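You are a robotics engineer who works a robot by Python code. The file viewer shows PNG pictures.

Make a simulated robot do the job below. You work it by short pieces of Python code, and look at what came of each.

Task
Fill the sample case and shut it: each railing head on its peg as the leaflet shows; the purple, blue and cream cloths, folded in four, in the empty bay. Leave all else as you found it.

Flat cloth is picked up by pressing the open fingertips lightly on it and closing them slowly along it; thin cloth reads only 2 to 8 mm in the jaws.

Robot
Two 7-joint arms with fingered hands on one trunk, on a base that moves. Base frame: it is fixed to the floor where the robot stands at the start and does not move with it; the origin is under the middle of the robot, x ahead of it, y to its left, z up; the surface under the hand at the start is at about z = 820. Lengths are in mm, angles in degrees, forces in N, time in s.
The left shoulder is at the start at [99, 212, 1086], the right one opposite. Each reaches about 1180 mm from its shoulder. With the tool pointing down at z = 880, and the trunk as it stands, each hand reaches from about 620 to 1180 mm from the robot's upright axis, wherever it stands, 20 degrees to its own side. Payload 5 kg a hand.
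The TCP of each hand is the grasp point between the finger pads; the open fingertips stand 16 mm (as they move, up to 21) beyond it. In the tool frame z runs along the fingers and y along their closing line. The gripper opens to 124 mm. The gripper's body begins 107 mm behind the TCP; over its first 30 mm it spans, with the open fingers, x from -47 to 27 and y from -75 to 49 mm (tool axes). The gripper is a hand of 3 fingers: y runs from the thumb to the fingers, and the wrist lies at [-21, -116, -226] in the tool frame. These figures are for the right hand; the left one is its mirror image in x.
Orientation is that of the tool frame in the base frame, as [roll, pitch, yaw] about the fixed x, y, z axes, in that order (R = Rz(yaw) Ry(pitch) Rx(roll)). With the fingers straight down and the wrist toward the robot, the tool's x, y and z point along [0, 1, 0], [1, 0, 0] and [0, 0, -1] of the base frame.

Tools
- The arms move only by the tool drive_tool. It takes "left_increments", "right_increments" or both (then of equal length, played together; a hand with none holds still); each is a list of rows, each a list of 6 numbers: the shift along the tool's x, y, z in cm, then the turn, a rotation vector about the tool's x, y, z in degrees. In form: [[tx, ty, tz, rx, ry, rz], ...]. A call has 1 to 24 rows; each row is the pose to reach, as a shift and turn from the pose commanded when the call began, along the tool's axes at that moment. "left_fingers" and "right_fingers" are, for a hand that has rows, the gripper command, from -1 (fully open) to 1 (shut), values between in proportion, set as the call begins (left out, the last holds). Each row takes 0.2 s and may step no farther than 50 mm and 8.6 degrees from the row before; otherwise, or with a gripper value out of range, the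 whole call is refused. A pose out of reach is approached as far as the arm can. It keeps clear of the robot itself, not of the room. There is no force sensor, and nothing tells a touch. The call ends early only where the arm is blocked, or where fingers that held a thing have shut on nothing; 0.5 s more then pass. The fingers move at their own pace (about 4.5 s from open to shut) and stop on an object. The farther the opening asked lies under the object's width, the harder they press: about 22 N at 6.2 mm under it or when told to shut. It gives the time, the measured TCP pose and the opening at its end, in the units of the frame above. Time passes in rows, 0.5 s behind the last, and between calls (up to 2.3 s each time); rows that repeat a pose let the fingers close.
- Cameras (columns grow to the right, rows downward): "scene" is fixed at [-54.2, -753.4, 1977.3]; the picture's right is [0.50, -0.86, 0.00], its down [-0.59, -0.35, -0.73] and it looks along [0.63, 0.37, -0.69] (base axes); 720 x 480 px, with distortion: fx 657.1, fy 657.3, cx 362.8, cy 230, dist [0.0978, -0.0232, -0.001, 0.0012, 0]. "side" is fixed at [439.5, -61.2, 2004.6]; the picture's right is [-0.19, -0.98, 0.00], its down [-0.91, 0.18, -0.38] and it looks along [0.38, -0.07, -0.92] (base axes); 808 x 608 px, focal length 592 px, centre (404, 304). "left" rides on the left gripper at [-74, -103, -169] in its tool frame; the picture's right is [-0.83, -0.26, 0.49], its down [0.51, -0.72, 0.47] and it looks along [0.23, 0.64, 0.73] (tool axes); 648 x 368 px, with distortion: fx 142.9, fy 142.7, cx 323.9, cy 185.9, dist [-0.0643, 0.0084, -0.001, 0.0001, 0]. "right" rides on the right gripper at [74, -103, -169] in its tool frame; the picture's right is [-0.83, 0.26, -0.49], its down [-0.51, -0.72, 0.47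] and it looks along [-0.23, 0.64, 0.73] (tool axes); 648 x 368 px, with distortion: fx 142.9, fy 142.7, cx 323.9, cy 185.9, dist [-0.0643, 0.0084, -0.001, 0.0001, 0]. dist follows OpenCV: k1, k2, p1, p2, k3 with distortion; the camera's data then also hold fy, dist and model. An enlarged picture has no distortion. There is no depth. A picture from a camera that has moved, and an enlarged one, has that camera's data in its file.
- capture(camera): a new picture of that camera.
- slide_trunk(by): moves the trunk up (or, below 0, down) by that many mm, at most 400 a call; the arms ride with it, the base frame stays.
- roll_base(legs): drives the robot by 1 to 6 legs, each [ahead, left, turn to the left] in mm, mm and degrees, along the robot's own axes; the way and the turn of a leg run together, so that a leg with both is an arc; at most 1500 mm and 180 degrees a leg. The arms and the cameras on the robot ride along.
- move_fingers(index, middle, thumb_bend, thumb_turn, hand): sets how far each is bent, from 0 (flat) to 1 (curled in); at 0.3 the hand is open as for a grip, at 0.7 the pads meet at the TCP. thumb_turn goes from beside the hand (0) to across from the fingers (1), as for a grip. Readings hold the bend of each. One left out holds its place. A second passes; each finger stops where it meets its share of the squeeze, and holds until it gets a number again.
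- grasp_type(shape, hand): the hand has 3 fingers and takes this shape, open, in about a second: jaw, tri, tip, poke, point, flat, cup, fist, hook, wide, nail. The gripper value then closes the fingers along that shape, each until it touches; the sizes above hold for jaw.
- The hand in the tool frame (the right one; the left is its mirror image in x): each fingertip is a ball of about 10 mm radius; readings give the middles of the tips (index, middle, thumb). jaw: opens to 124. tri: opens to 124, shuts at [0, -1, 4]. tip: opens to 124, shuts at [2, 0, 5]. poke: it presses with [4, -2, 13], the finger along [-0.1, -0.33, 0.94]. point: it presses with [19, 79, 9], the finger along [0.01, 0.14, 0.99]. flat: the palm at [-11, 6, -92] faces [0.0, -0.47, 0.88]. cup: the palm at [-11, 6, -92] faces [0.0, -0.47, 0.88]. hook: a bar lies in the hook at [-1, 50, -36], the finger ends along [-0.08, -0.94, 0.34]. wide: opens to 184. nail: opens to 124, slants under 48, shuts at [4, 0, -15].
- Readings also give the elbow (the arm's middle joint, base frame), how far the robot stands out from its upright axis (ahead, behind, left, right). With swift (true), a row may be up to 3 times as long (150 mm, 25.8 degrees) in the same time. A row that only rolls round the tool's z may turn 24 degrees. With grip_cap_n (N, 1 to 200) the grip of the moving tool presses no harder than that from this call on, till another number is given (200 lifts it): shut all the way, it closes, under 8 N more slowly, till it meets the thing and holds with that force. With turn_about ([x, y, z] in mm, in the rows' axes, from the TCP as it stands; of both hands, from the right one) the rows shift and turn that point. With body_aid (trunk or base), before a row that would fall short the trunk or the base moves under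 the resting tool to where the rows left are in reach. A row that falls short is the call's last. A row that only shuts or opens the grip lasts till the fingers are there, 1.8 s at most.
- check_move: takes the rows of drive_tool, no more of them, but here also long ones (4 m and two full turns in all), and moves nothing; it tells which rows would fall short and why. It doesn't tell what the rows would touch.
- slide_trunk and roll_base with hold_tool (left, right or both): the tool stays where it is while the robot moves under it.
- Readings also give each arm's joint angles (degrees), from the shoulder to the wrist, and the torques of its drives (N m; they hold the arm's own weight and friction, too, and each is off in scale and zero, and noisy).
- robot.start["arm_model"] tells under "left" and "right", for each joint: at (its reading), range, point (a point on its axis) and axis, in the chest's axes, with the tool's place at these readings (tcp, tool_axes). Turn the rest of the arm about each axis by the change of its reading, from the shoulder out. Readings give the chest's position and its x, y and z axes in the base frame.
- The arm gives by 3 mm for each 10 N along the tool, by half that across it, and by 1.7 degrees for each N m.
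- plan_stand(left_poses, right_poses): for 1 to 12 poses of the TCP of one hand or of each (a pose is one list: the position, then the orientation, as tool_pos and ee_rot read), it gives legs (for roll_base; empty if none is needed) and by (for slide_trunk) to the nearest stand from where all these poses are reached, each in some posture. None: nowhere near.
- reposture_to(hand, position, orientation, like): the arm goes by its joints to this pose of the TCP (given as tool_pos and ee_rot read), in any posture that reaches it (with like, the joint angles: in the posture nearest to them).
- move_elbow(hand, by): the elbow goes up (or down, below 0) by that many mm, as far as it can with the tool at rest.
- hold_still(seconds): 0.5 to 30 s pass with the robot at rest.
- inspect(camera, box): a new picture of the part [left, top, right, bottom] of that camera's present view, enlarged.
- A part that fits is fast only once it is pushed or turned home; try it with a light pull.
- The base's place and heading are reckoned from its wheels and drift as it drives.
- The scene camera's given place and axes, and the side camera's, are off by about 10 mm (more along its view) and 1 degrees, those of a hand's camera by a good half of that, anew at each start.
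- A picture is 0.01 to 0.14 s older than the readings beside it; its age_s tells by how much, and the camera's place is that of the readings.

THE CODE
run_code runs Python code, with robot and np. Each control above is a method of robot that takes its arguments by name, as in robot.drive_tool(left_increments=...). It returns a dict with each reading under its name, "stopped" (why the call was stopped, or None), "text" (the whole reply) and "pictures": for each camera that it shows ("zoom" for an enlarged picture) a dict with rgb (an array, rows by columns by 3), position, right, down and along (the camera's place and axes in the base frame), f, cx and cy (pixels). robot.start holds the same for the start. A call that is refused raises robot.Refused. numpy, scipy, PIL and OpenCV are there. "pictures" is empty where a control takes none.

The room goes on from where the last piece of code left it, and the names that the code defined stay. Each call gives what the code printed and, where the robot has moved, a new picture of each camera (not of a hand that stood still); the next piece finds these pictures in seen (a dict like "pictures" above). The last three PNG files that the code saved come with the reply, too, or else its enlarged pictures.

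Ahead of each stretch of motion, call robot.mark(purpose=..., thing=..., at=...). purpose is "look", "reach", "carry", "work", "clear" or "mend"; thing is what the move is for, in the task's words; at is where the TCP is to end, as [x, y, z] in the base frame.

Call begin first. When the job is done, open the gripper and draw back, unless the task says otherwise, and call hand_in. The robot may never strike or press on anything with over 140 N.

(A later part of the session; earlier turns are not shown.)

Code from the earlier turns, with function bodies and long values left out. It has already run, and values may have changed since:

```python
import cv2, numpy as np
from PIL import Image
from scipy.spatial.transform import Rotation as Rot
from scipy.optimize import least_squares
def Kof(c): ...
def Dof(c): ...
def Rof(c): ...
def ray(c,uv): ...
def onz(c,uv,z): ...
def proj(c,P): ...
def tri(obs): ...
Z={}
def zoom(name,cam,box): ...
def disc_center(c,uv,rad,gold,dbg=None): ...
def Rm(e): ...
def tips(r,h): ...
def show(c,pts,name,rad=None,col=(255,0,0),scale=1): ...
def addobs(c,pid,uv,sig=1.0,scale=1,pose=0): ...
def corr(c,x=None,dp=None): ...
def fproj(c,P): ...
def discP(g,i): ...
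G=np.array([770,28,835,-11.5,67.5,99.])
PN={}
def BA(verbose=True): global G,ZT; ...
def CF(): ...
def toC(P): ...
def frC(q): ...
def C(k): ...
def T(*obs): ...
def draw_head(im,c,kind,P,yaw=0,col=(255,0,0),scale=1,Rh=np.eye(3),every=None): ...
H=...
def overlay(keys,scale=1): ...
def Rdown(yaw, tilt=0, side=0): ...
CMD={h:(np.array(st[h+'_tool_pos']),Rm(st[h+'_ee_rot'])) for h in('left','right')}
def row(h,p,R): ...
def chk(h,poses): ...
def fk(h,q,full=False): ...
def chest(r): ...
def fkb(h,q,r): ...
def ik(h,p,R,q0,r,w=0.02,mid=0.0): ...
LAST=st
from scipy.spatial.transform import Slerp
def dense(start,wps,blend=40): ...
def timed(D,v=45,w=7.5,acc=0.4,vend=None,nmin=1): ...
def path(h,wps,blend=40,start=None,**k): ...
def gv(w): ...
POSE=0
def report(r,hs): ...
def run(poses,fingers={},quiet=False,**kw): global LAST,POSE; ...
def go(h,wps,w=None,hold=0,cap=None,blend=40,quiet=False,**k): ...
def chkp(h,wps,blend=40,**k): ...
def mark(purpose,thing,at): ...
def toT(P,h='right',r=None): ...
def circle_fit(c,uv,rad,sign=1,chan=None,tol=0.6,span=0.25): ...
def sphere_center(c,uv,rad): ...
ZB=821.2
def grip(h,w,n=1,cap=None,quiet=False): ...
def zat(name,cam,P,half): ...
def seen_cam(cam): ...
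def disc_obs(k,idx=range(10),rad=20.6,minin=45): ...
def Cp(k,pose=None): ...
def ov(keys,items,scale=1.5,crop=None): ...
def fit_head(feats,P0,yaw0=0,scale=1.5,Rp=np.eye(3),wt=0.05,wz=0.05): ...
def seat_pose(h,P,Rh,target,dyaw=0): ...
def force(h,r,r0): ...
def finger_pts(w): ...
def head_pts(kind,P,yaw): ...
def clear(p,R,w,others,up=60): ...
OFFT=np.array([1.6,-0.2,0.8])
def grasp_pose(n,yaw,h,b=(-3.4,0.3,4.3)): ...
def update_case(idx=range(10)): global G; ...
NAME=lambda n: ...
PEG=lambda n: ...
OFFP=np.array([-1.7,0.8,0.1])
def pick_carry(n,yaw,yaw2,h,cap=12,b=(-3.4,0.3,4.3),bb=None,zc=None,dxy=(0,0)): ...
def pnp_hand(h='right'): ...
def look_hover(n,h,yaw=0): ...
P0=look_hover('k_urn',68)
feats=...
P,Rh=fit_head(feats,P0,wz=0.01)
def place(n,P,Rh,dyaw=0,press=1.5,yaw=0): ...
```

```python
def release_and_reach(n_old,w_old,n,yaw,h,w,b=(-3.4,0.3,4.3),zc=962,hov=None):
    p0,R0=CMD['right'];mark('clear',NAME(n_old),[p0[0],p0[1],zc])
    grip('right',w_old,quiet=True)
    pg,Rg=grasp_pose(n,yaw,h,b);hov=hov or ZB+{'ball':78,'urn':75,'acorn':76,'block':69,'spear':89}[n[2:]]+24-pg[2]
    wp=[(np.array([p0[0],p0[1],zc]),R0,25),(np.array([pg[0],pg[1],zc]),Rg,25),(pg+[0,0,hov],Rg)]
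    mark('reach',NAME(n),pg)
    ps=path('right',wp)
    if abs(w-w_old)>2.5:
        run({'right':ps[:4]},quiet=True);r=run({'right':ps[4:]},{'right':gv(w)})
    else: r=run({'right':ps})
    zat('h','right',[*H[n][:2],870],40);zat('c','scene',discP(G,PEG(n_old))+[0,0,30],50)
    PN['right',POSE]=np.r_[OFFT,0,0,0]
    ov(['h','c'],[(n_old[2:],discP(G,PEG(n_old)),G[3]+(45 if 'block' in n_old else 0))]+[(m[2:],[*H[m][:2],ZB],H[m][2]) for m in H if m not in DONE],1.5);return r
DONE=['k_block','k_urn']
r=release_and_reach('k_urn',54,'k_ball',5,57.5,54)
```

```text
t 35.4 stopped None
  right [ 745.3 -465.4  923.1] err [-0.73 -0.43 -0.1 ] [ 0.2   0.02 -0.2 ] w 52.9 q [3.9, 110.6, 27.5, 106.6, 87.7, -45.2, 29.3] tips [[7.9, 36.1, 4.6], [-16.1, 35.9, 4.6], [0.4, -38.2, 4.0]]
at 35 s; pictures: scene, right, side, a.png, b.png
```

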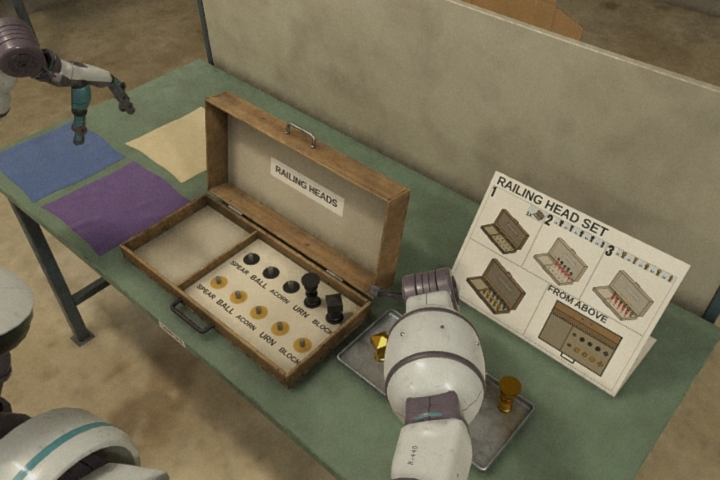

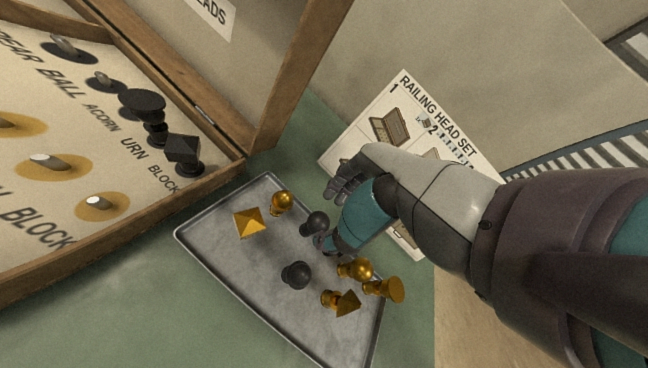

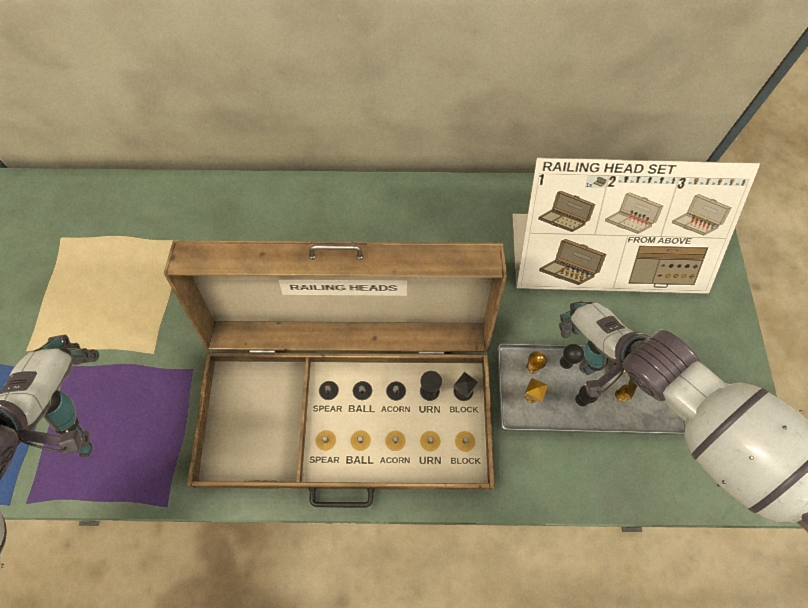

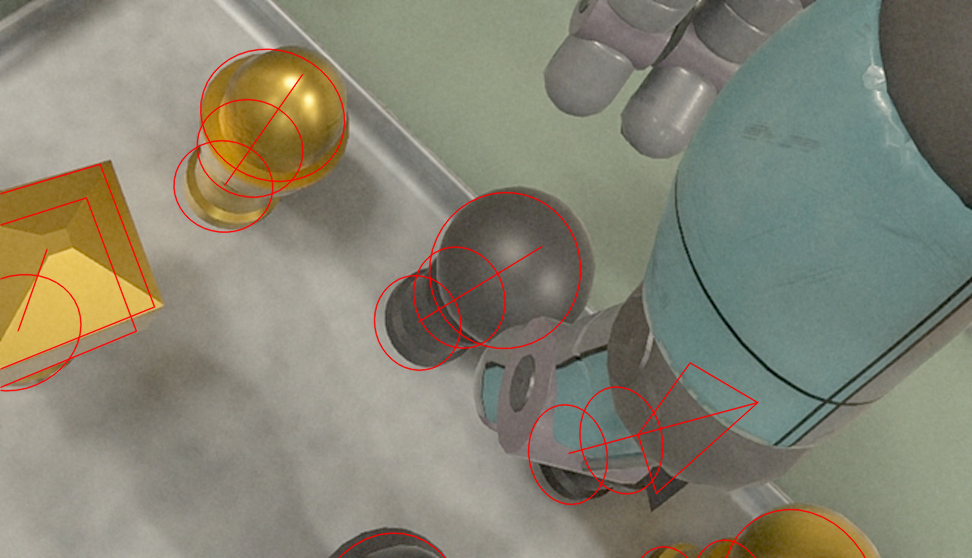

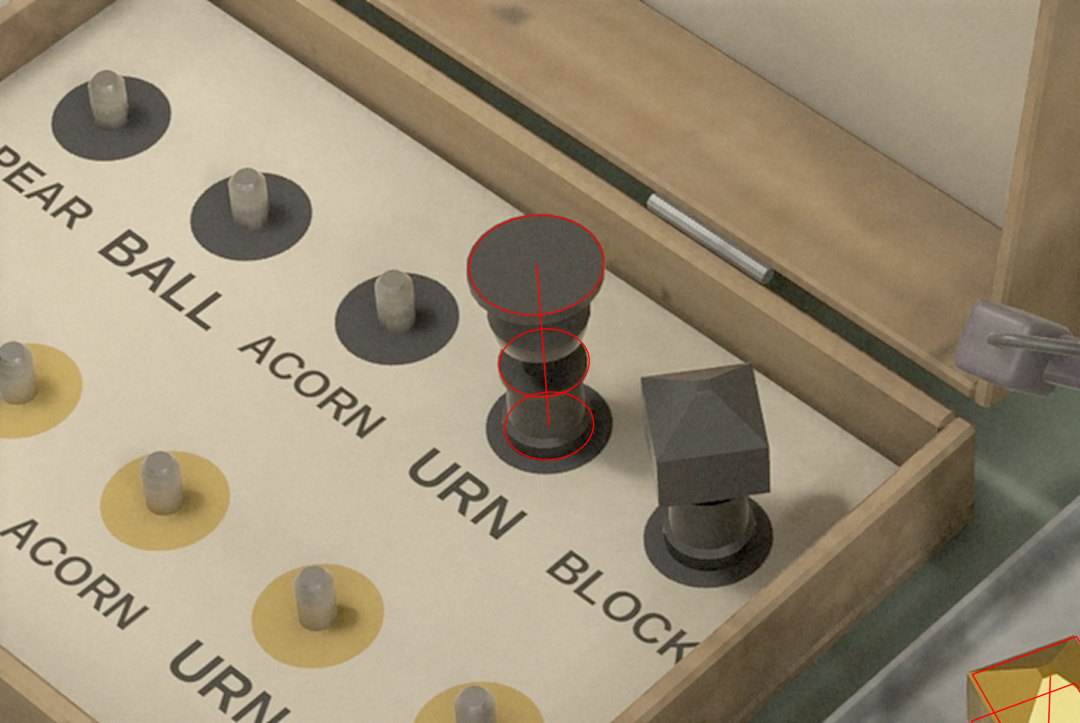

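```python
def ball_off(n,k='h'):
    c=Cp(k);P=np.array([*H[n][:2],ZB+57.6]);uv=proj(c,P);rad=20.3*c['f']/((P-c['position'])@c['along'])
    for _ in range(2): uv,ang,m=sphere_center(Z[k],uv,rad*1.03)
    dd=onz(c,uv,P[2])-P;print('ball off',dd,m);return dd[:2]
dxy=ball_off('k_ball')
for y2 in (20,30,40):
    R1=Rdown(y2);ph=discP(G,1)+[0,0,62];pg,Rg=grasp_pose('k_ball',5,57.5)
    chkp('right',[(pg,Rg,0),(np.array([pg[0],pg[1],1000]),Rg,40),(np.array([ph[0],ph[1],995]),R1,40),(ph,R1)])
```

```text
ball off [ 2.01 -2.24  0.  ] 71
17 rows: every row is in reach
17 rows: every row is in reach
17 rows: every row is in reach
at 35 s; pictures: scene, side
```

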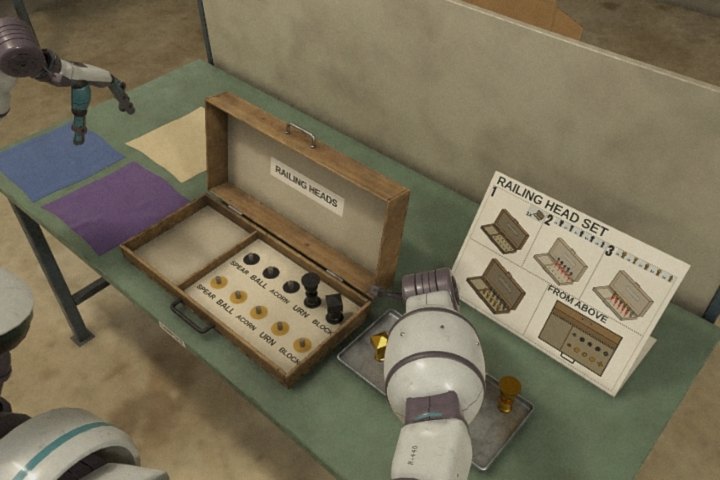

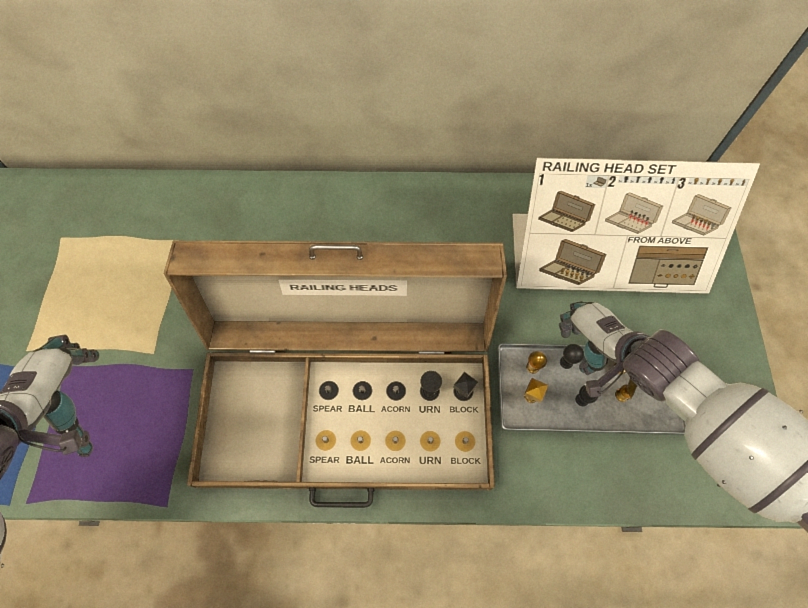

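```python
OFFP=np.array([-2.8,2.4,-0.2])
r=pick_carry('k_ball',5,40,57.0,dxy=dxy+[0.4,0.2])
P0=look_hover('k_ball',57)
```

```text
t 38.2 stopped None
  right [ 748.7 -466.8  881.2] err [ 0.26  0.21 -0.5 ] [ 0.1   0.01 -0.2 ] w 30.4 q [0.2, 110.9, 26.4, 106.6, 84.3, -41.0, 31.7] tips [[7.7, 22.6, 5.0], [-16.5, 25.4, 4.8], [-0.8, -26.1, 3.6]]
t 41.9 stopped None
  right [767.8 -39.2 921.1] err [-0.29  0.25 -0.49] [ 0.06 -0.08 -0.3 ] w 28.9 q [-25.7, 141.1, 61.0, 107.7, 88.7, -40.6, 32.0] tips [[7.7, 22.6, 5.0], [-15.9, 24.6, 4.7], [0.8, -28.3, 3.8]]
case [0, 5, 6, 7, 8, 9] moved [1.79 6.05 0.61] rms 0.03
pnp [0, 1, 2, 3, 4, 5, 6, 7, 8] [-2.19  2.31 -0.89  0.01  0.03  0.17] rms 0.13
at 42 s; pictures: scene, right, side, a.png, b.png
```

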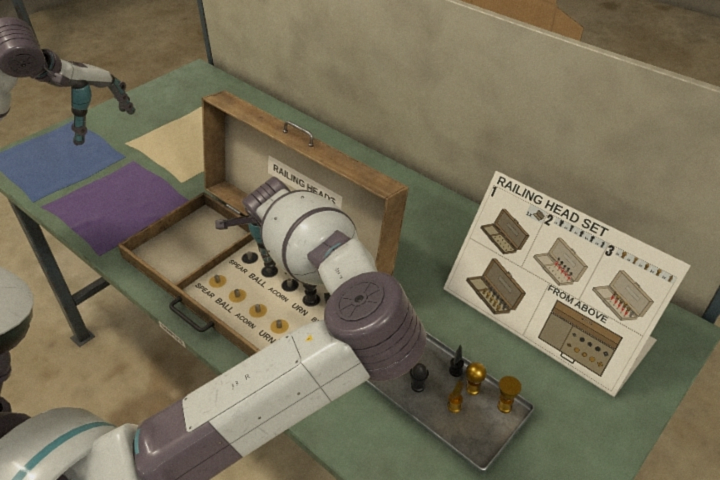

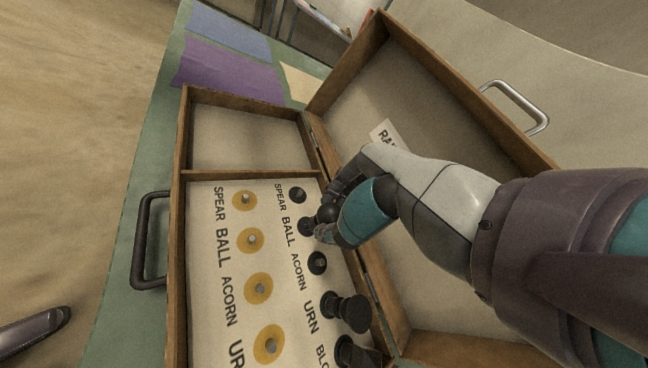

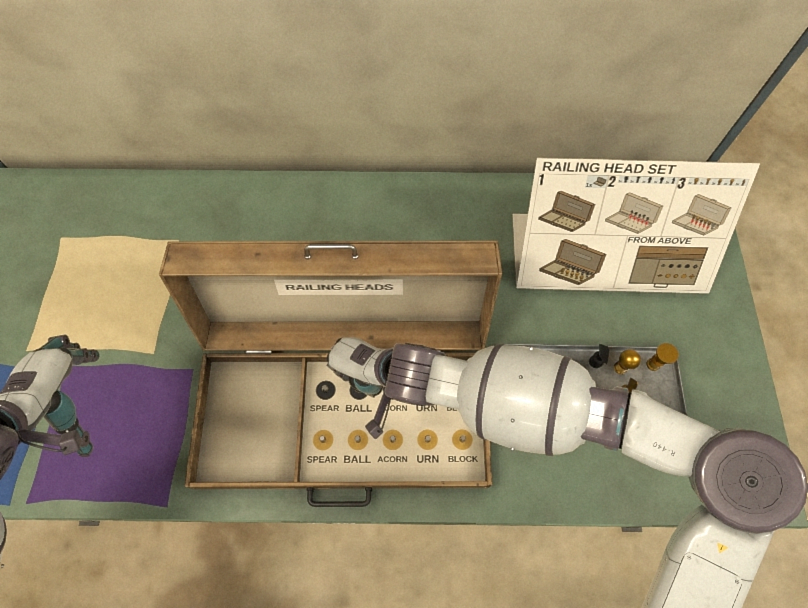

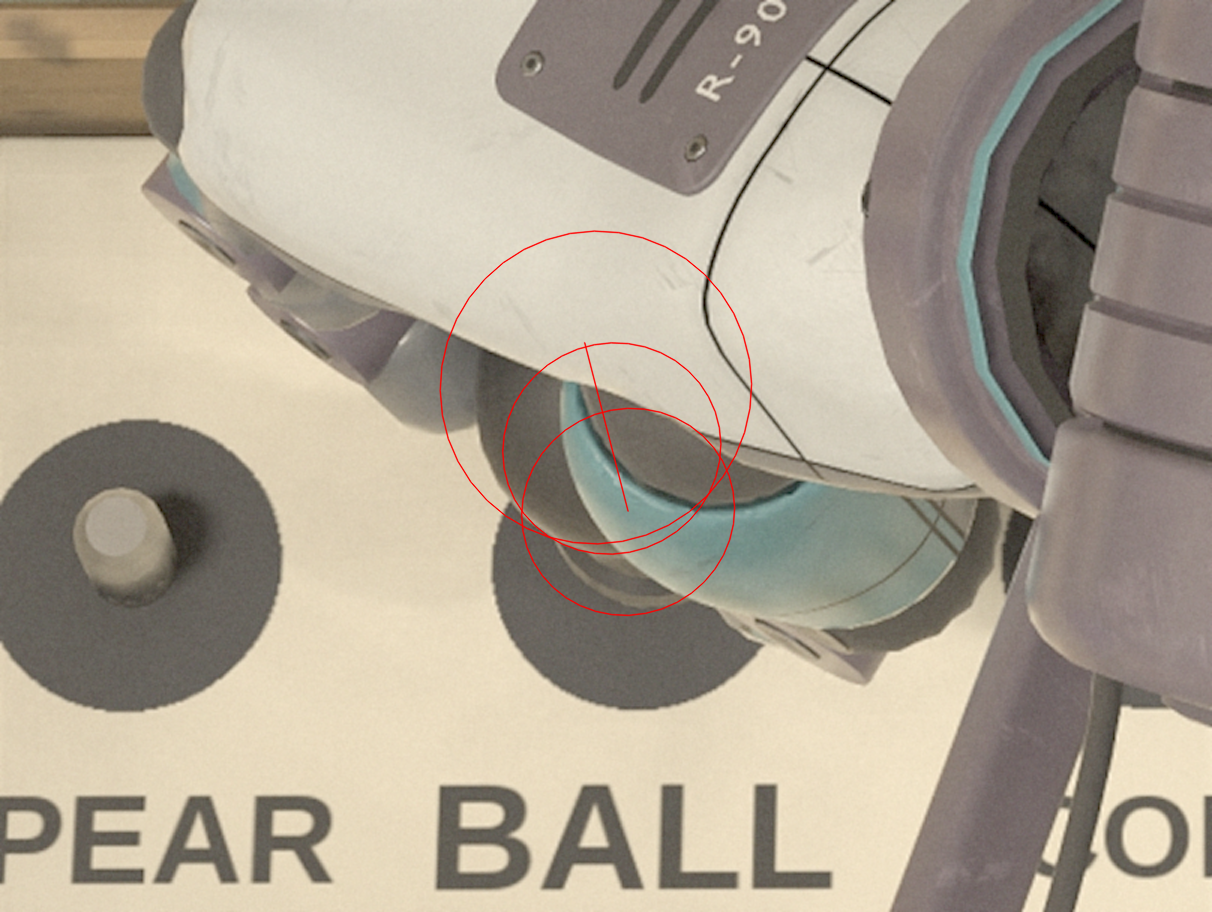

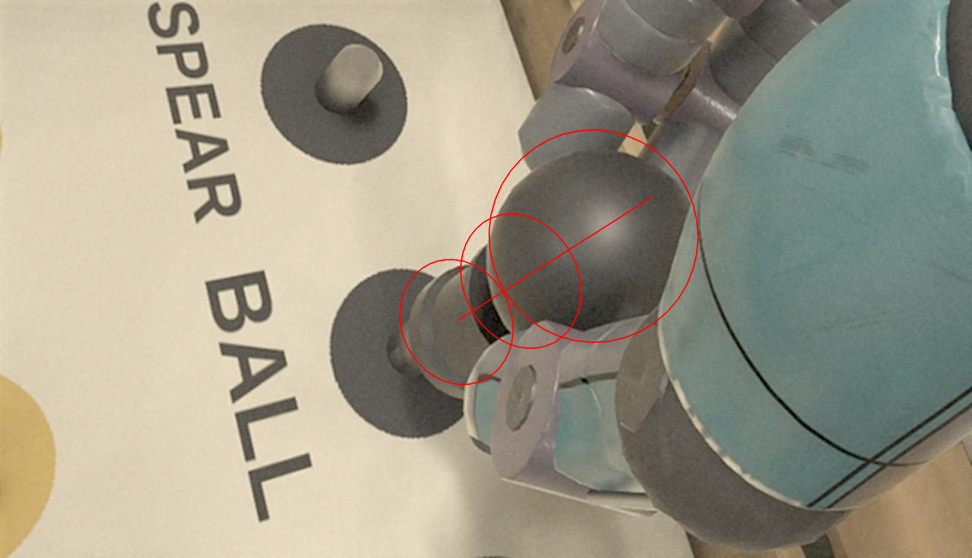

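```python
feats=[('s','sph',(57.6,20.3),[(477,395),(487,450),(510,497),(545,535)]),('s','ring',(0,14),[(565,557),(600,594),(650,609)]),
('h','sph',(57.6,20.3),[(487,255),(500,203),(545,162),(590,150),(640,160),(680,195),(500,315)]),('h','ring',(0,14),[(404,335),(412,292),(420,375),(450,397)])]
P,Rh=fit_head(feats,P0,wz=0.01)
ov(['s','h'],[('ball',P,0,Rh)])
```

```text
base [770.23 -37.24 858.72] rel [ 0.48 -3.3  -1.38] tilt [ 1.25 -1.99] yaw -1.0 rms 0.4 sd [ 0.36  0.2   0.77  0.24  0.32 28.71]
at 42 s; pictures: a.png, b.png
```

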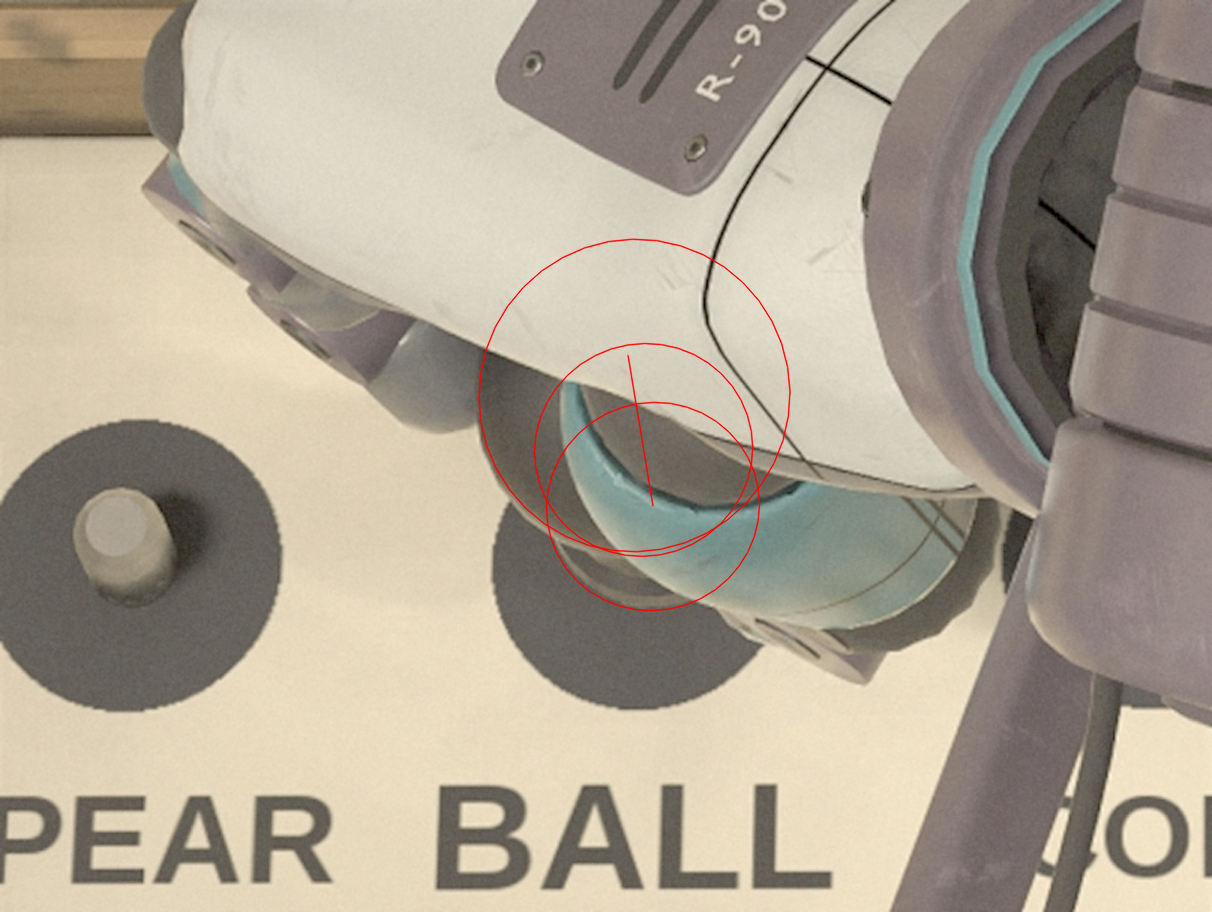

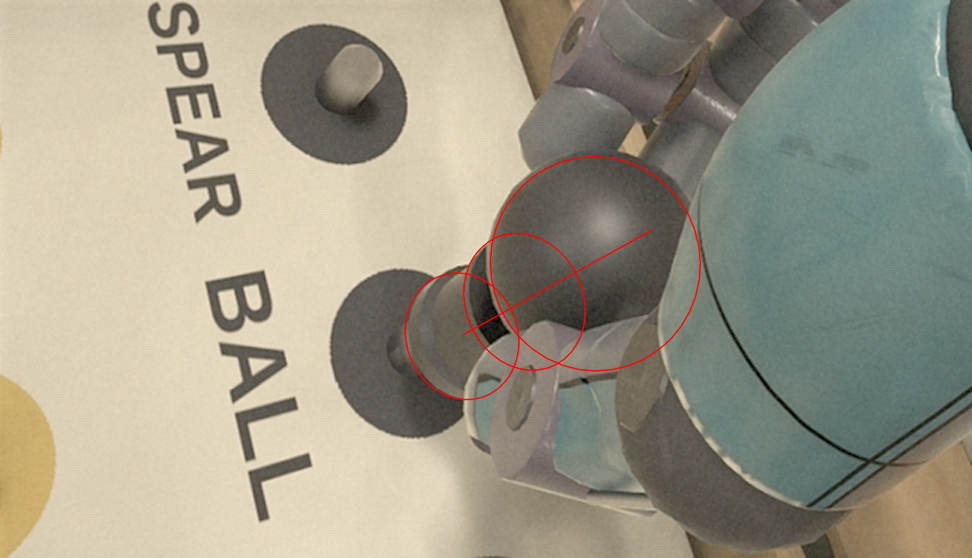

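```python
r=place('k_ball',P,Rh)
# lid clearance model (case frame)
def hand_pts(w,side='right'):
    F=finger_pts(w);extra=[(x,y,z,20) for x in(-15,8) for y,z in [(30,-95),(5,-115),(-20,-130),(-45,-145)]]+[(-21,-70,-165,45),(-21,-95,-198,48),(-21,-116,-226,50),(74,-103,-169,22),(45,-105,-180,12)]
    F=np.vstack([F,extra])
    if side=='left':F=F*[-1,1,1,1]
    return F
LA=np.radians(100.7)
def lid_dist(Xc,rad):
    # Xc: points in case frame; lid as solid box: along u (from hinge to top) 0..262, depth v 0..70
    u=np.array([np.cos(np.pi-LA),0,np.sin(LA)]);v=np.array([np.sin(LA),0,-np.cos(np.pi-LA)]);d=Xc-[72.5,0,866]
    q=np.c_[d@u,d[:,1],d@v];lo=np.array([0,-323,0]);hi=np.array([262,251,70])
    return (np.linalg.norm(np.maximum(np.maximum(lo-q,q-hi),0),axis=1)-rad).min()
def lid_clear(ps,w,side='right'):
    F=hand_pts(w,side);ex,ey=CF();M=np.array([ex,ey,[0,0,1]]);out=[]
    for a,b in zip(ps[:-1],ps[1:]):
        for f in(0,.33,.66): out.append(lid_dist((F[:,:3]@a[1].T+a[0]*(1-f)+b[0]*f-[G[0],G[1],0])@M.T,F[:,3]))
    return round(float(min(out)),1)
pg,Rg=grasp_pose('k_ball',5,57.5);R1=Rdown(40);ph=discP(G,1)+[0,0,88]
print('last path',lid_clear(path('right',[(np.array([pg[0],pg[1],1006]),Rg,40),(np.array([ph[0],ph[1],996]),R1,40),(ph,R1)],start=(pg,Rg)),30))
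```

```text
in-hand base [-3.22  3.22 61.5 ]
t 43.1 stopped None
  right [770.  -35.3 895.6] err [ 0.2  -0.52  0.06] [-0.06  0.04  0.11] w 28.9 q [-30.3, 141.8, 64.2, 106.0, 88.0, -43.7, 30.7] tips [[7.7, 22.6, 5.0], [-15.9, 24.6, 4.7], [0.8, -28.3, 3.8]]
force [ 0.77 -0.11 -0.72]
last path 7.0
at 43 s; pictures: scene, right, side, a.png
```

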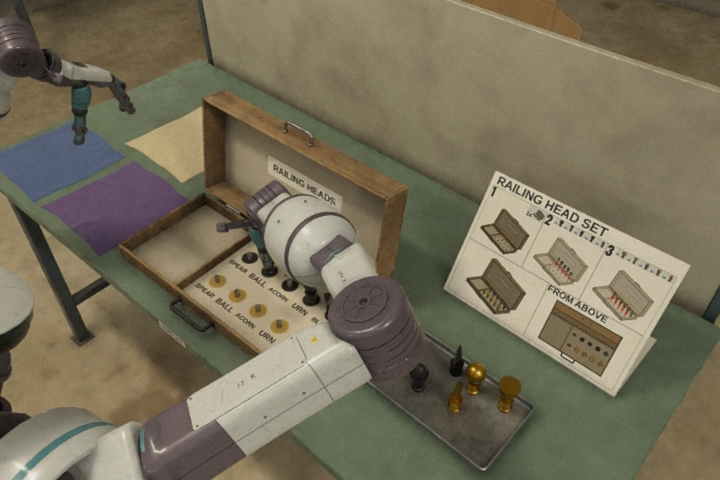

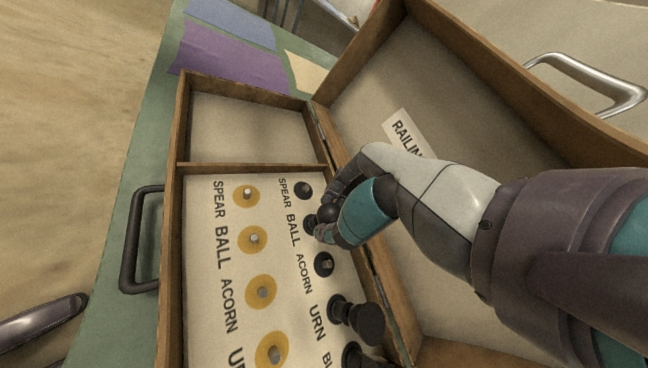

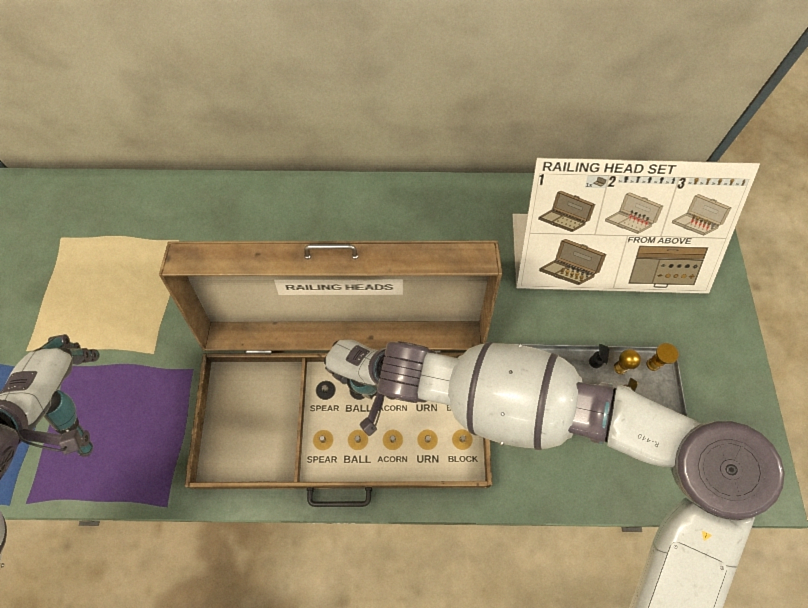

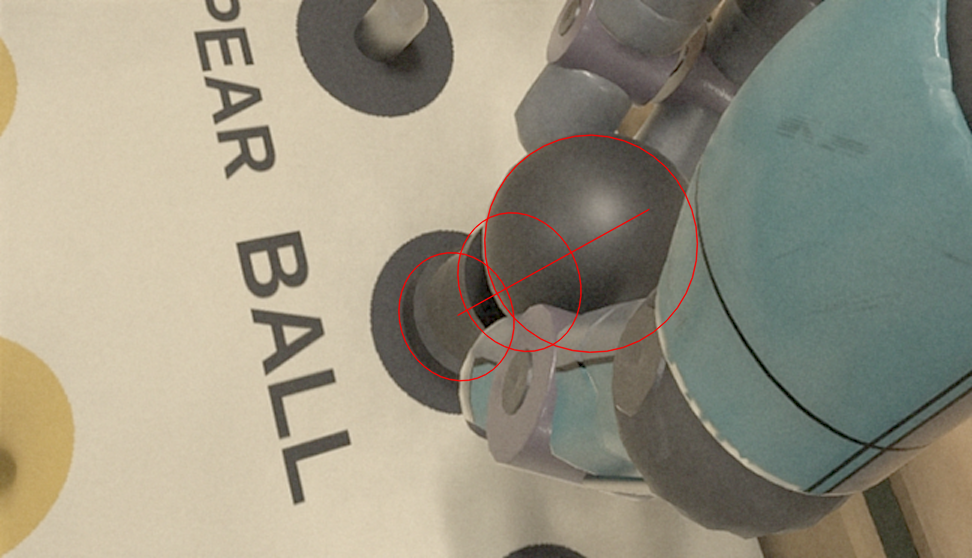

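```python
def via(z,R): return (frC([-45,-345,z]),R,90)
def Rmid(Ra,Rb,f): return Slerp([0,1],Rot.from_matrix([Ra,Rb]))(f).as_matrix()
def mkvia(pa,Ra,pb,Rb,z):
    a,b=toC(pa),toC(pb);f=np.clip((a[1]+345)/(a[1]-b[1]),0.15,0.85);X=a[0]+(b[0]-a[0])*f
    return [(frC([min(X,-30),a[1]+(b[1]-a[1])*f,z]),Rmid(Ra,Rb,f),70)] if X>-30 else []
def release_and_reach(n_old,w_old,n,yaw,h,w,b=(-3.4,0.3,4.3),zc=965,hov=None,dry=False):
    p0,R0=CMD['right']
    pg,Rg=grasp_pose(n,yaw,h,b);hov=hov or ZB+{'ball':78,'urn':75,'acorn':77,'block':69,'spear':89}[n[2:]]+24-pg[2]
    wp=[(np.array([p0[0],p0[1],zc]),R0,25)]+mkvia(p0,R0,pg,Rg,zc)+[(np.array([pg[0],pg[1],zc]),Rg,25),(pg+[0,0,hov],Rg)]
    ps=path('right',wp);lc=lid_clear(ps[3:],max(w,w_old));print('lid',lc,len(ps))
    if dry: return chkp('right',wp)
    assert lc>18
    mark('clear',NAME(n_old),[p0[0],p0[1],zc]);grip('right',w_old,quiet=True)
    mark('reach',NAME(n),pg)
    if abs(w-w_old)>2.5:
        k=next(i for i,q in enumerate(ps) if q[0][2]>zc-22)+1
        run({'right':path('right',[(np.array([p0[0],p0[1],zc-20]),R0)])},quiet=True)
        r=run({'right':path('right',wp)},{'right':gv(w)})
    else: r=run({'right':ps})
    zat('h','right',[*H[n][:2],870],40);zat('c','scene',discP(G,PEG(n_old))+[0,0,30],50)
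    PN['right',POSE]=np.r_[OFFT,0,0,0];update_case()
    ov(['h','c'],[(n_old[2:],discP(G,PEG(n_old)),G[3]+(45 if 'block' in n_old else 0))]+[(m[2:],[*H[m][:2],ZB],H[m][2]) for m in H if m not in DONE],1.5);return r
def pick_carry(n,yaw,yaw2,h,cap=12,b=(-3.4,0.3,4.3),bb=None,zc=None,dxy=(0,0),dry=False,R1=None):
    pg,Rg=grasp_pose(n,yaw,h,b);pg=pg+[*dxy,0]
    bt=np.array([b[0],b[1]+0.3,b[2]+h]) if bb is None else np.array(bb)
    R1=Rdown(yaw2) if R1 is None else R1;ph=discP(G,PEG(n))+[0,0,26]-R1@bt-OFFP;zc=zc or 945+bt[2]
    wp=[(np.array([pg[0],pg[1],zc]),Rg,40)]+mkvia(pg,Rg,ph,R1,zc)+[(np.array([ph[0],ph[1],zc]),R1,25),(ph,R1)]
    ps=path('right',wp,start=(pg,Rg));lc=lid_clear(ps,35);print('lid',lc,len(ps))
    if dry: return chkp('right',[(pg,Rg,0)]+wp+[(ph-[0,0,28],R1)])
    assert lc>18
    mark('reach',NAME(n),pg)
    if np.linalg.norm(CMD['right'][0]-pg)>0.5: go('right',[(pg+[0,0,20],Rg),(pg,Rg)],v=22,quiet=True)
    grip('right',0,cap=cap)
    mark('carry',NAME(n),ph-[0,0,26])
    return go('right',wp)
DONE.append('k_ball');OFFT=np.array([0.3,1.2,0.5])
r=release_and_reach('k_ball',50,'k_acorn',18,58,50)
zoom('ac','scene',[385,308,430,350]);Image.fromarray((255*(Z['ac']['rgb']/255.)**0.6).astype(np.uint8)).save('c.png')
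```

```text
lid 42.8 15
t 48.2 stopped None
  right [ 664.5 -476.4  921.6] err [-0.74 -0.48 -0.6 ] [ 0.06  0.13 -0.1 ] w 49.1 q [-13.9, 92.3, 56.9, 113.4, 88.8, -59.1, 8.8] tips [[9.4, 34.9, 4.7], [-15.9, 34.1, 4.8], [0.3, -36.0, 2.1]]
case [0, 1, 2, 3, 4, 5, 6, 7, 8, 9] moved [-0.    0.04  0.01] rms 0.03
at 48 s; pictures: scene, right, side, a.png, b.png, c.png
```

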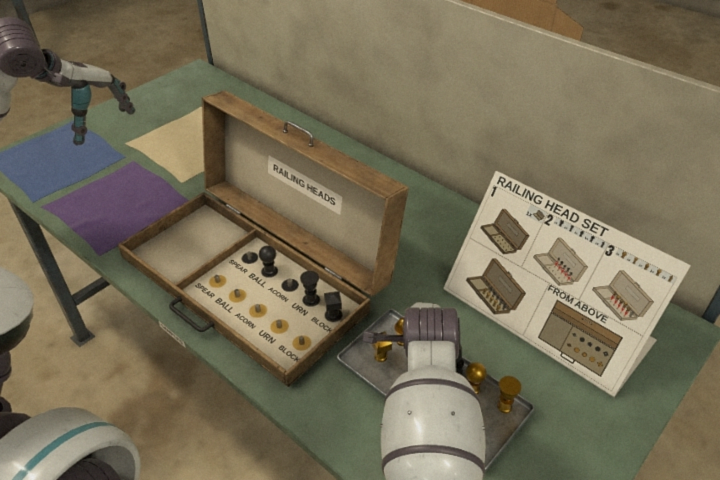

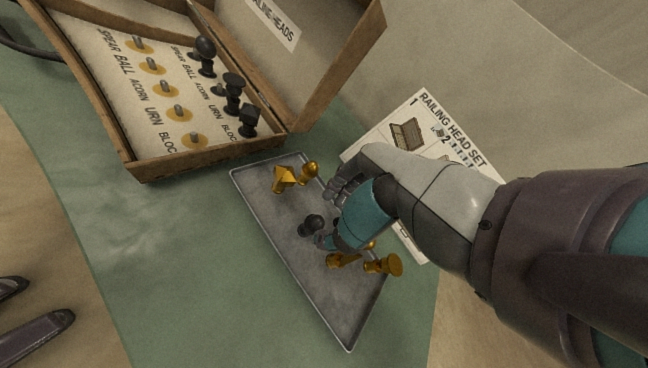

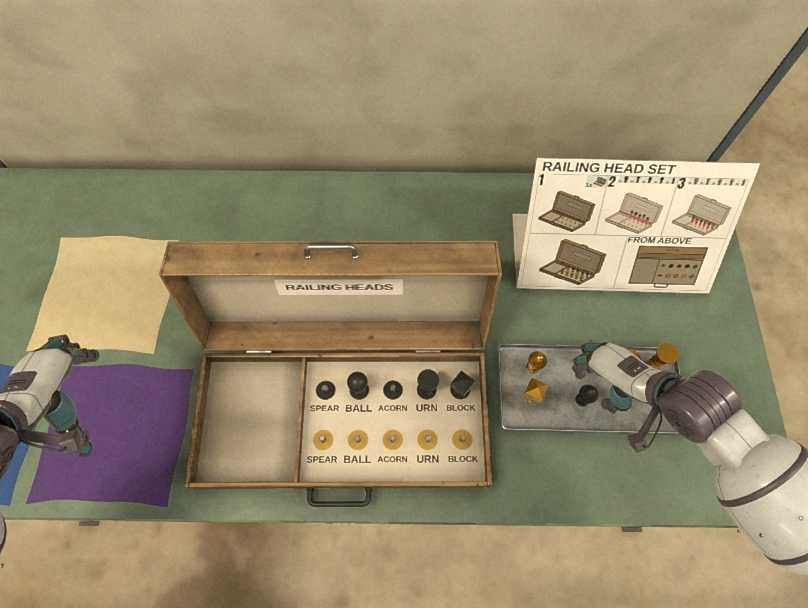

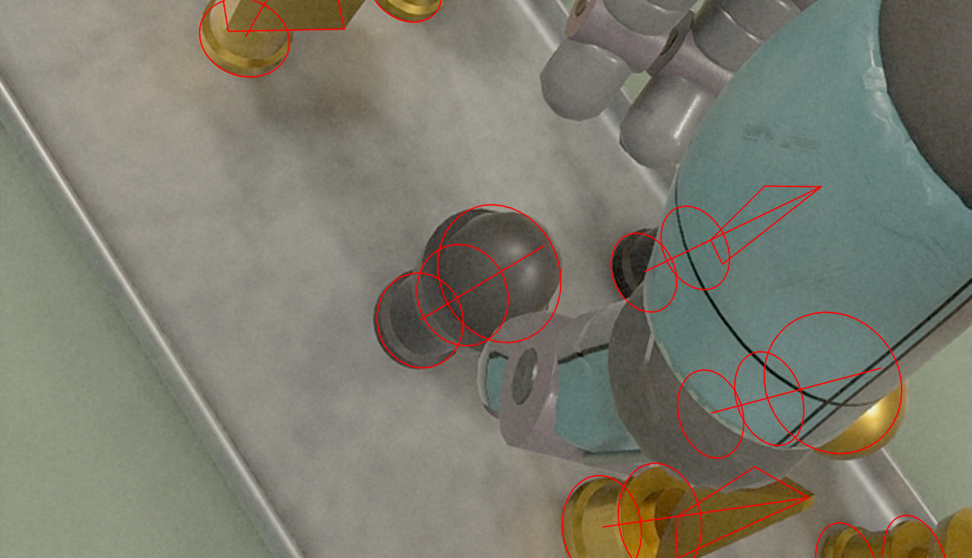

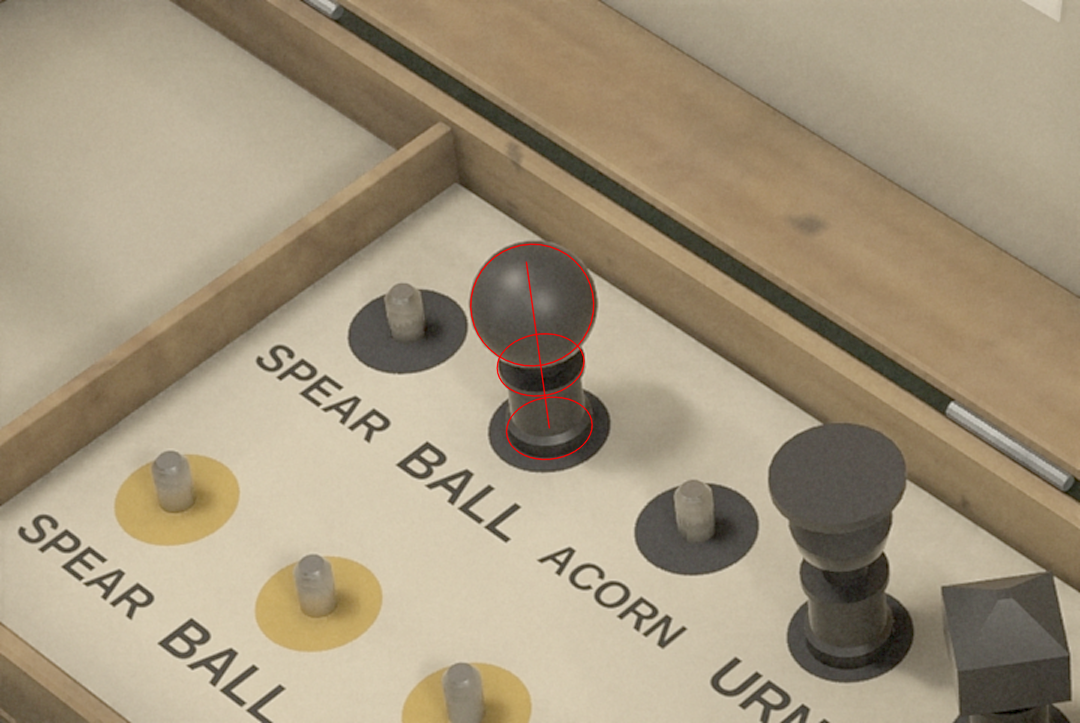

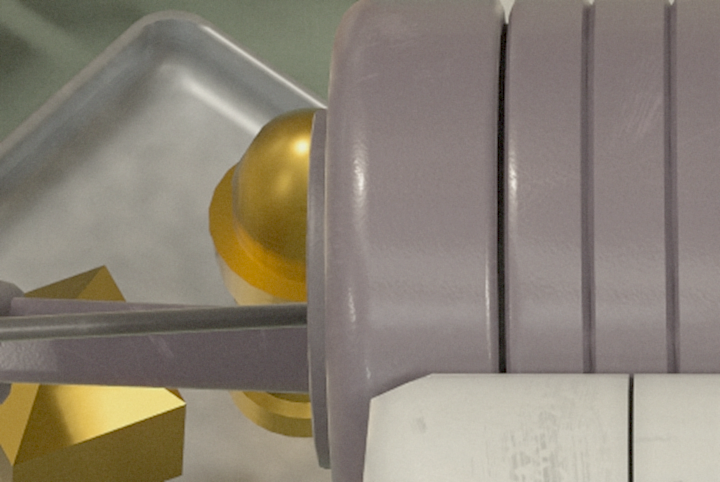

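```python
def prof_view(k,n,prof,half=60,sc=6):
    c=C(k);P=np.array([*H[n][:2],ZB]);uv=proj(c,P+[0,0,40]).astype(int)
    im=np.ascontiguousarray((255*(cv2.resize(c['rgb'],None,fx=sc,fy=sc,interpolation=cv2.INTER_CUBIC)/255.)**0.7).astype(np.uint8));a=np.linspace(0,2*np.pi,60)
    for h,r in prof:
        q=proj(c,P+np.c_[r*np.cos(a),r*np.sin(a),h+0*a])*sc-0.5;cv2.polylines(im,[np.round(q*8).astype(np.int32)],True,(255,0,0),1,cv2.LINE_AA,3)
    return im[max(0,(uv[1]-half)*sc):(uv[1]+half)*sc,(uv[0]-half)*sc:(uv[0]+half)*sc]
pr=[(0,14),(47,18.3),(56,15),(66,12),(73,7)]
Image.fromarray(prof_view('sc_t1','g_acorn',pr,65,6)).save('a.png')
Image.fromarray(prof_view('r_t1','g_acorn',pr,50,8)).save('b.png')
```

```text
at 48 s; pictures: a.png, b.png
```

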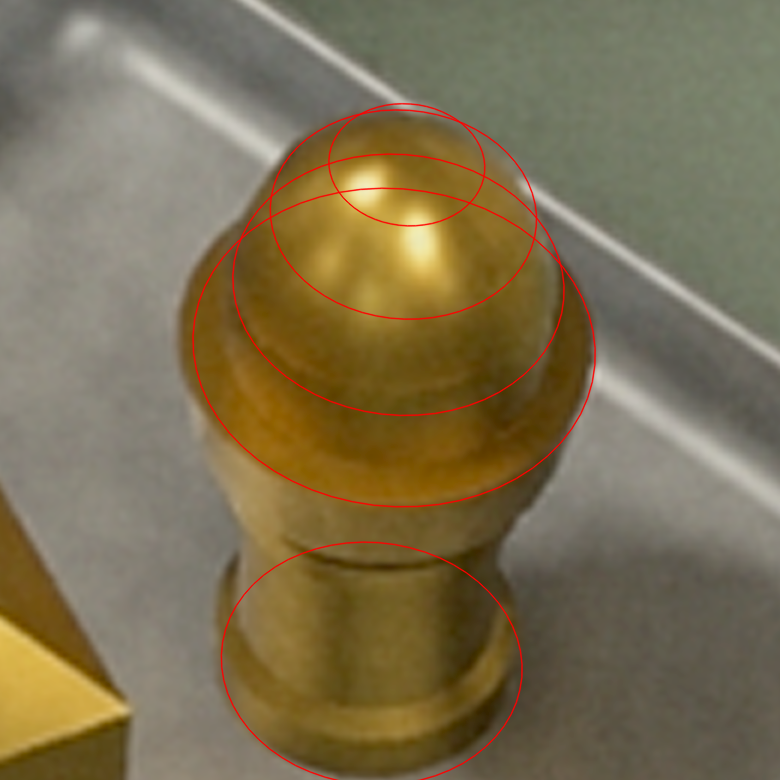

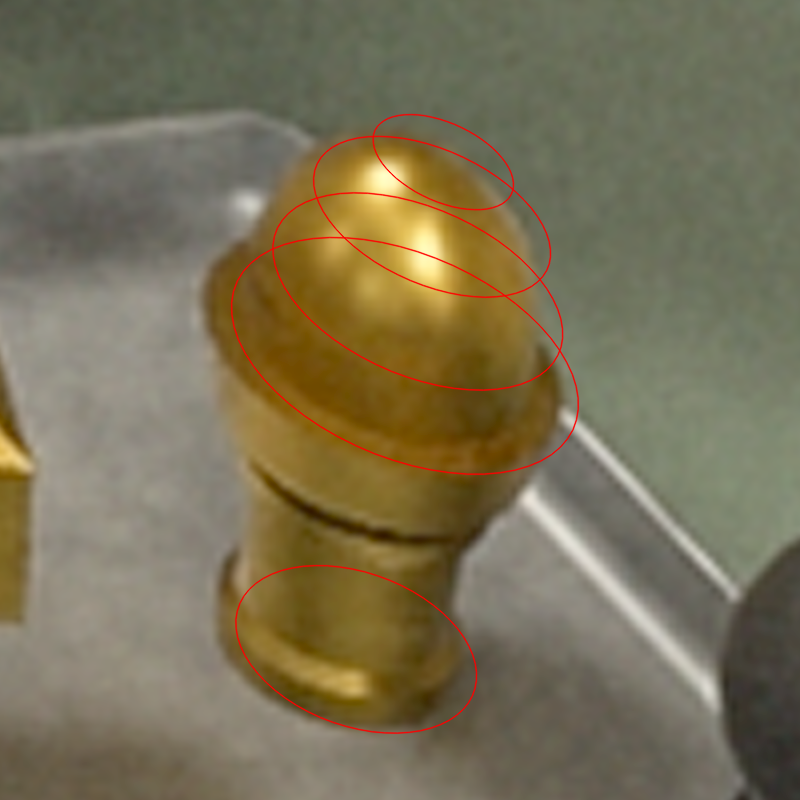

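```python
def draw_head(im,c,kind,P,yaw=0,col=(255,0,0),scale=1,Rh=np.eye(3),every=None):
    def pl(X,closed=True):
        uv=proj(c,np.array(P)+np.array(X)@Rh.T)*scale-0.5
        if np.abs(uv).max()<1e4: cv2.polylines(im,[np.round(uv*8).astype(np.int32)],closed,col,1,cv2.LINE_AA,3)
    a=np.linspace(0,2*np.pi,40,endpoint=False)
    lst={'ball':[(0,14),(30,14)],'urn':[(0,14),(30,14),(75,21)],'acorn':[(0,14),(47.5,18.7)],'block':[(0,14)],'spear':[(0,14),(30,14)]}[kind]
    for h,r in lst: pl(np.c_[r*np.cos(a),r*np.sin(a),h+0*a])
    if kind=='ball':
        cc=np.array(P)+Rh@[0,0,57.6]; d=cc-c['position']; d/=np.linalg.norm(d); e1=np.cross(d,[1,0,0]);e1/=np.linalg.norm(e1);e2=np.cross(d,e1)
        pl((np.outer(np.cos(a),e1)*20.3+np.outer(np.sin(a),e2)*20.3)@Rh+[0,0,57.6])
    if kind=='block':
        b=np.radians(yaw+45+np.arange(4)*90)
        for h in (59,37): pl(np.c_[23.5*np.cos(b),23.5*np.sin(b),h+0*b])
    if kind=='spear':
        e=np.array([-np.sin(np.radians(yaw)),np.cos(np.radians(yaw)),0]); pl([[0,0,38],e*22.5+[0,0,53],[0,0,89],-e*22.5+[0,0,53]])
    pl([[0,0,0],[0,0,{'ball':78,'urn':75,'acorn':73.5,'block':69,'spear':89}[kind]]],False)
r=pick_carry('k_acorn',18,33,56,cap=10,dxy=(0.3,0.2))
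P0=look_hover('k_acorn',56)
```

```text
lid 30.3 15
t 51.3 stopped None
  right [ 664.9 -475.9  882.1] err [-0.64 -0.18  1.1 ] [-0.03  0.1  -0.2 ] w 22.9 q [-15.8, 92.0, 53.9, 113.9, 86.3, -54.8, 9.3] tips [[9.2, 16.8, 5.3], [-15.3, 17.7, 4.2], [-0.3, -24.7, 3.1]]
t 54.8 stopped None
  right [ 756.6 -101.1  920.6] err [-0.69 -0.19  0.01] [-0.25 -0.16 -0.3 ] w 19.8 q [-26.7, 133.5, 63.3, 112.0, 82.4, -46.0, 37.9] tips [[9.3, 15.6, 5.0], [-16.6, 18.0, 5.3], [0.0, -23.3, 2.9]]
case [0, 1, 5, 6, 7, 8, 9] moved [-0.   -0.   -0.01] rms 0.01
pnp [0, 1, 2, 3, 4, 5, 6, 7, 8] [-2.09  3.09 -0.78  0.03 -0.02  0.16] rms 0.12
at 55 s; pictures: scene, right, side, a.png, b.png
```

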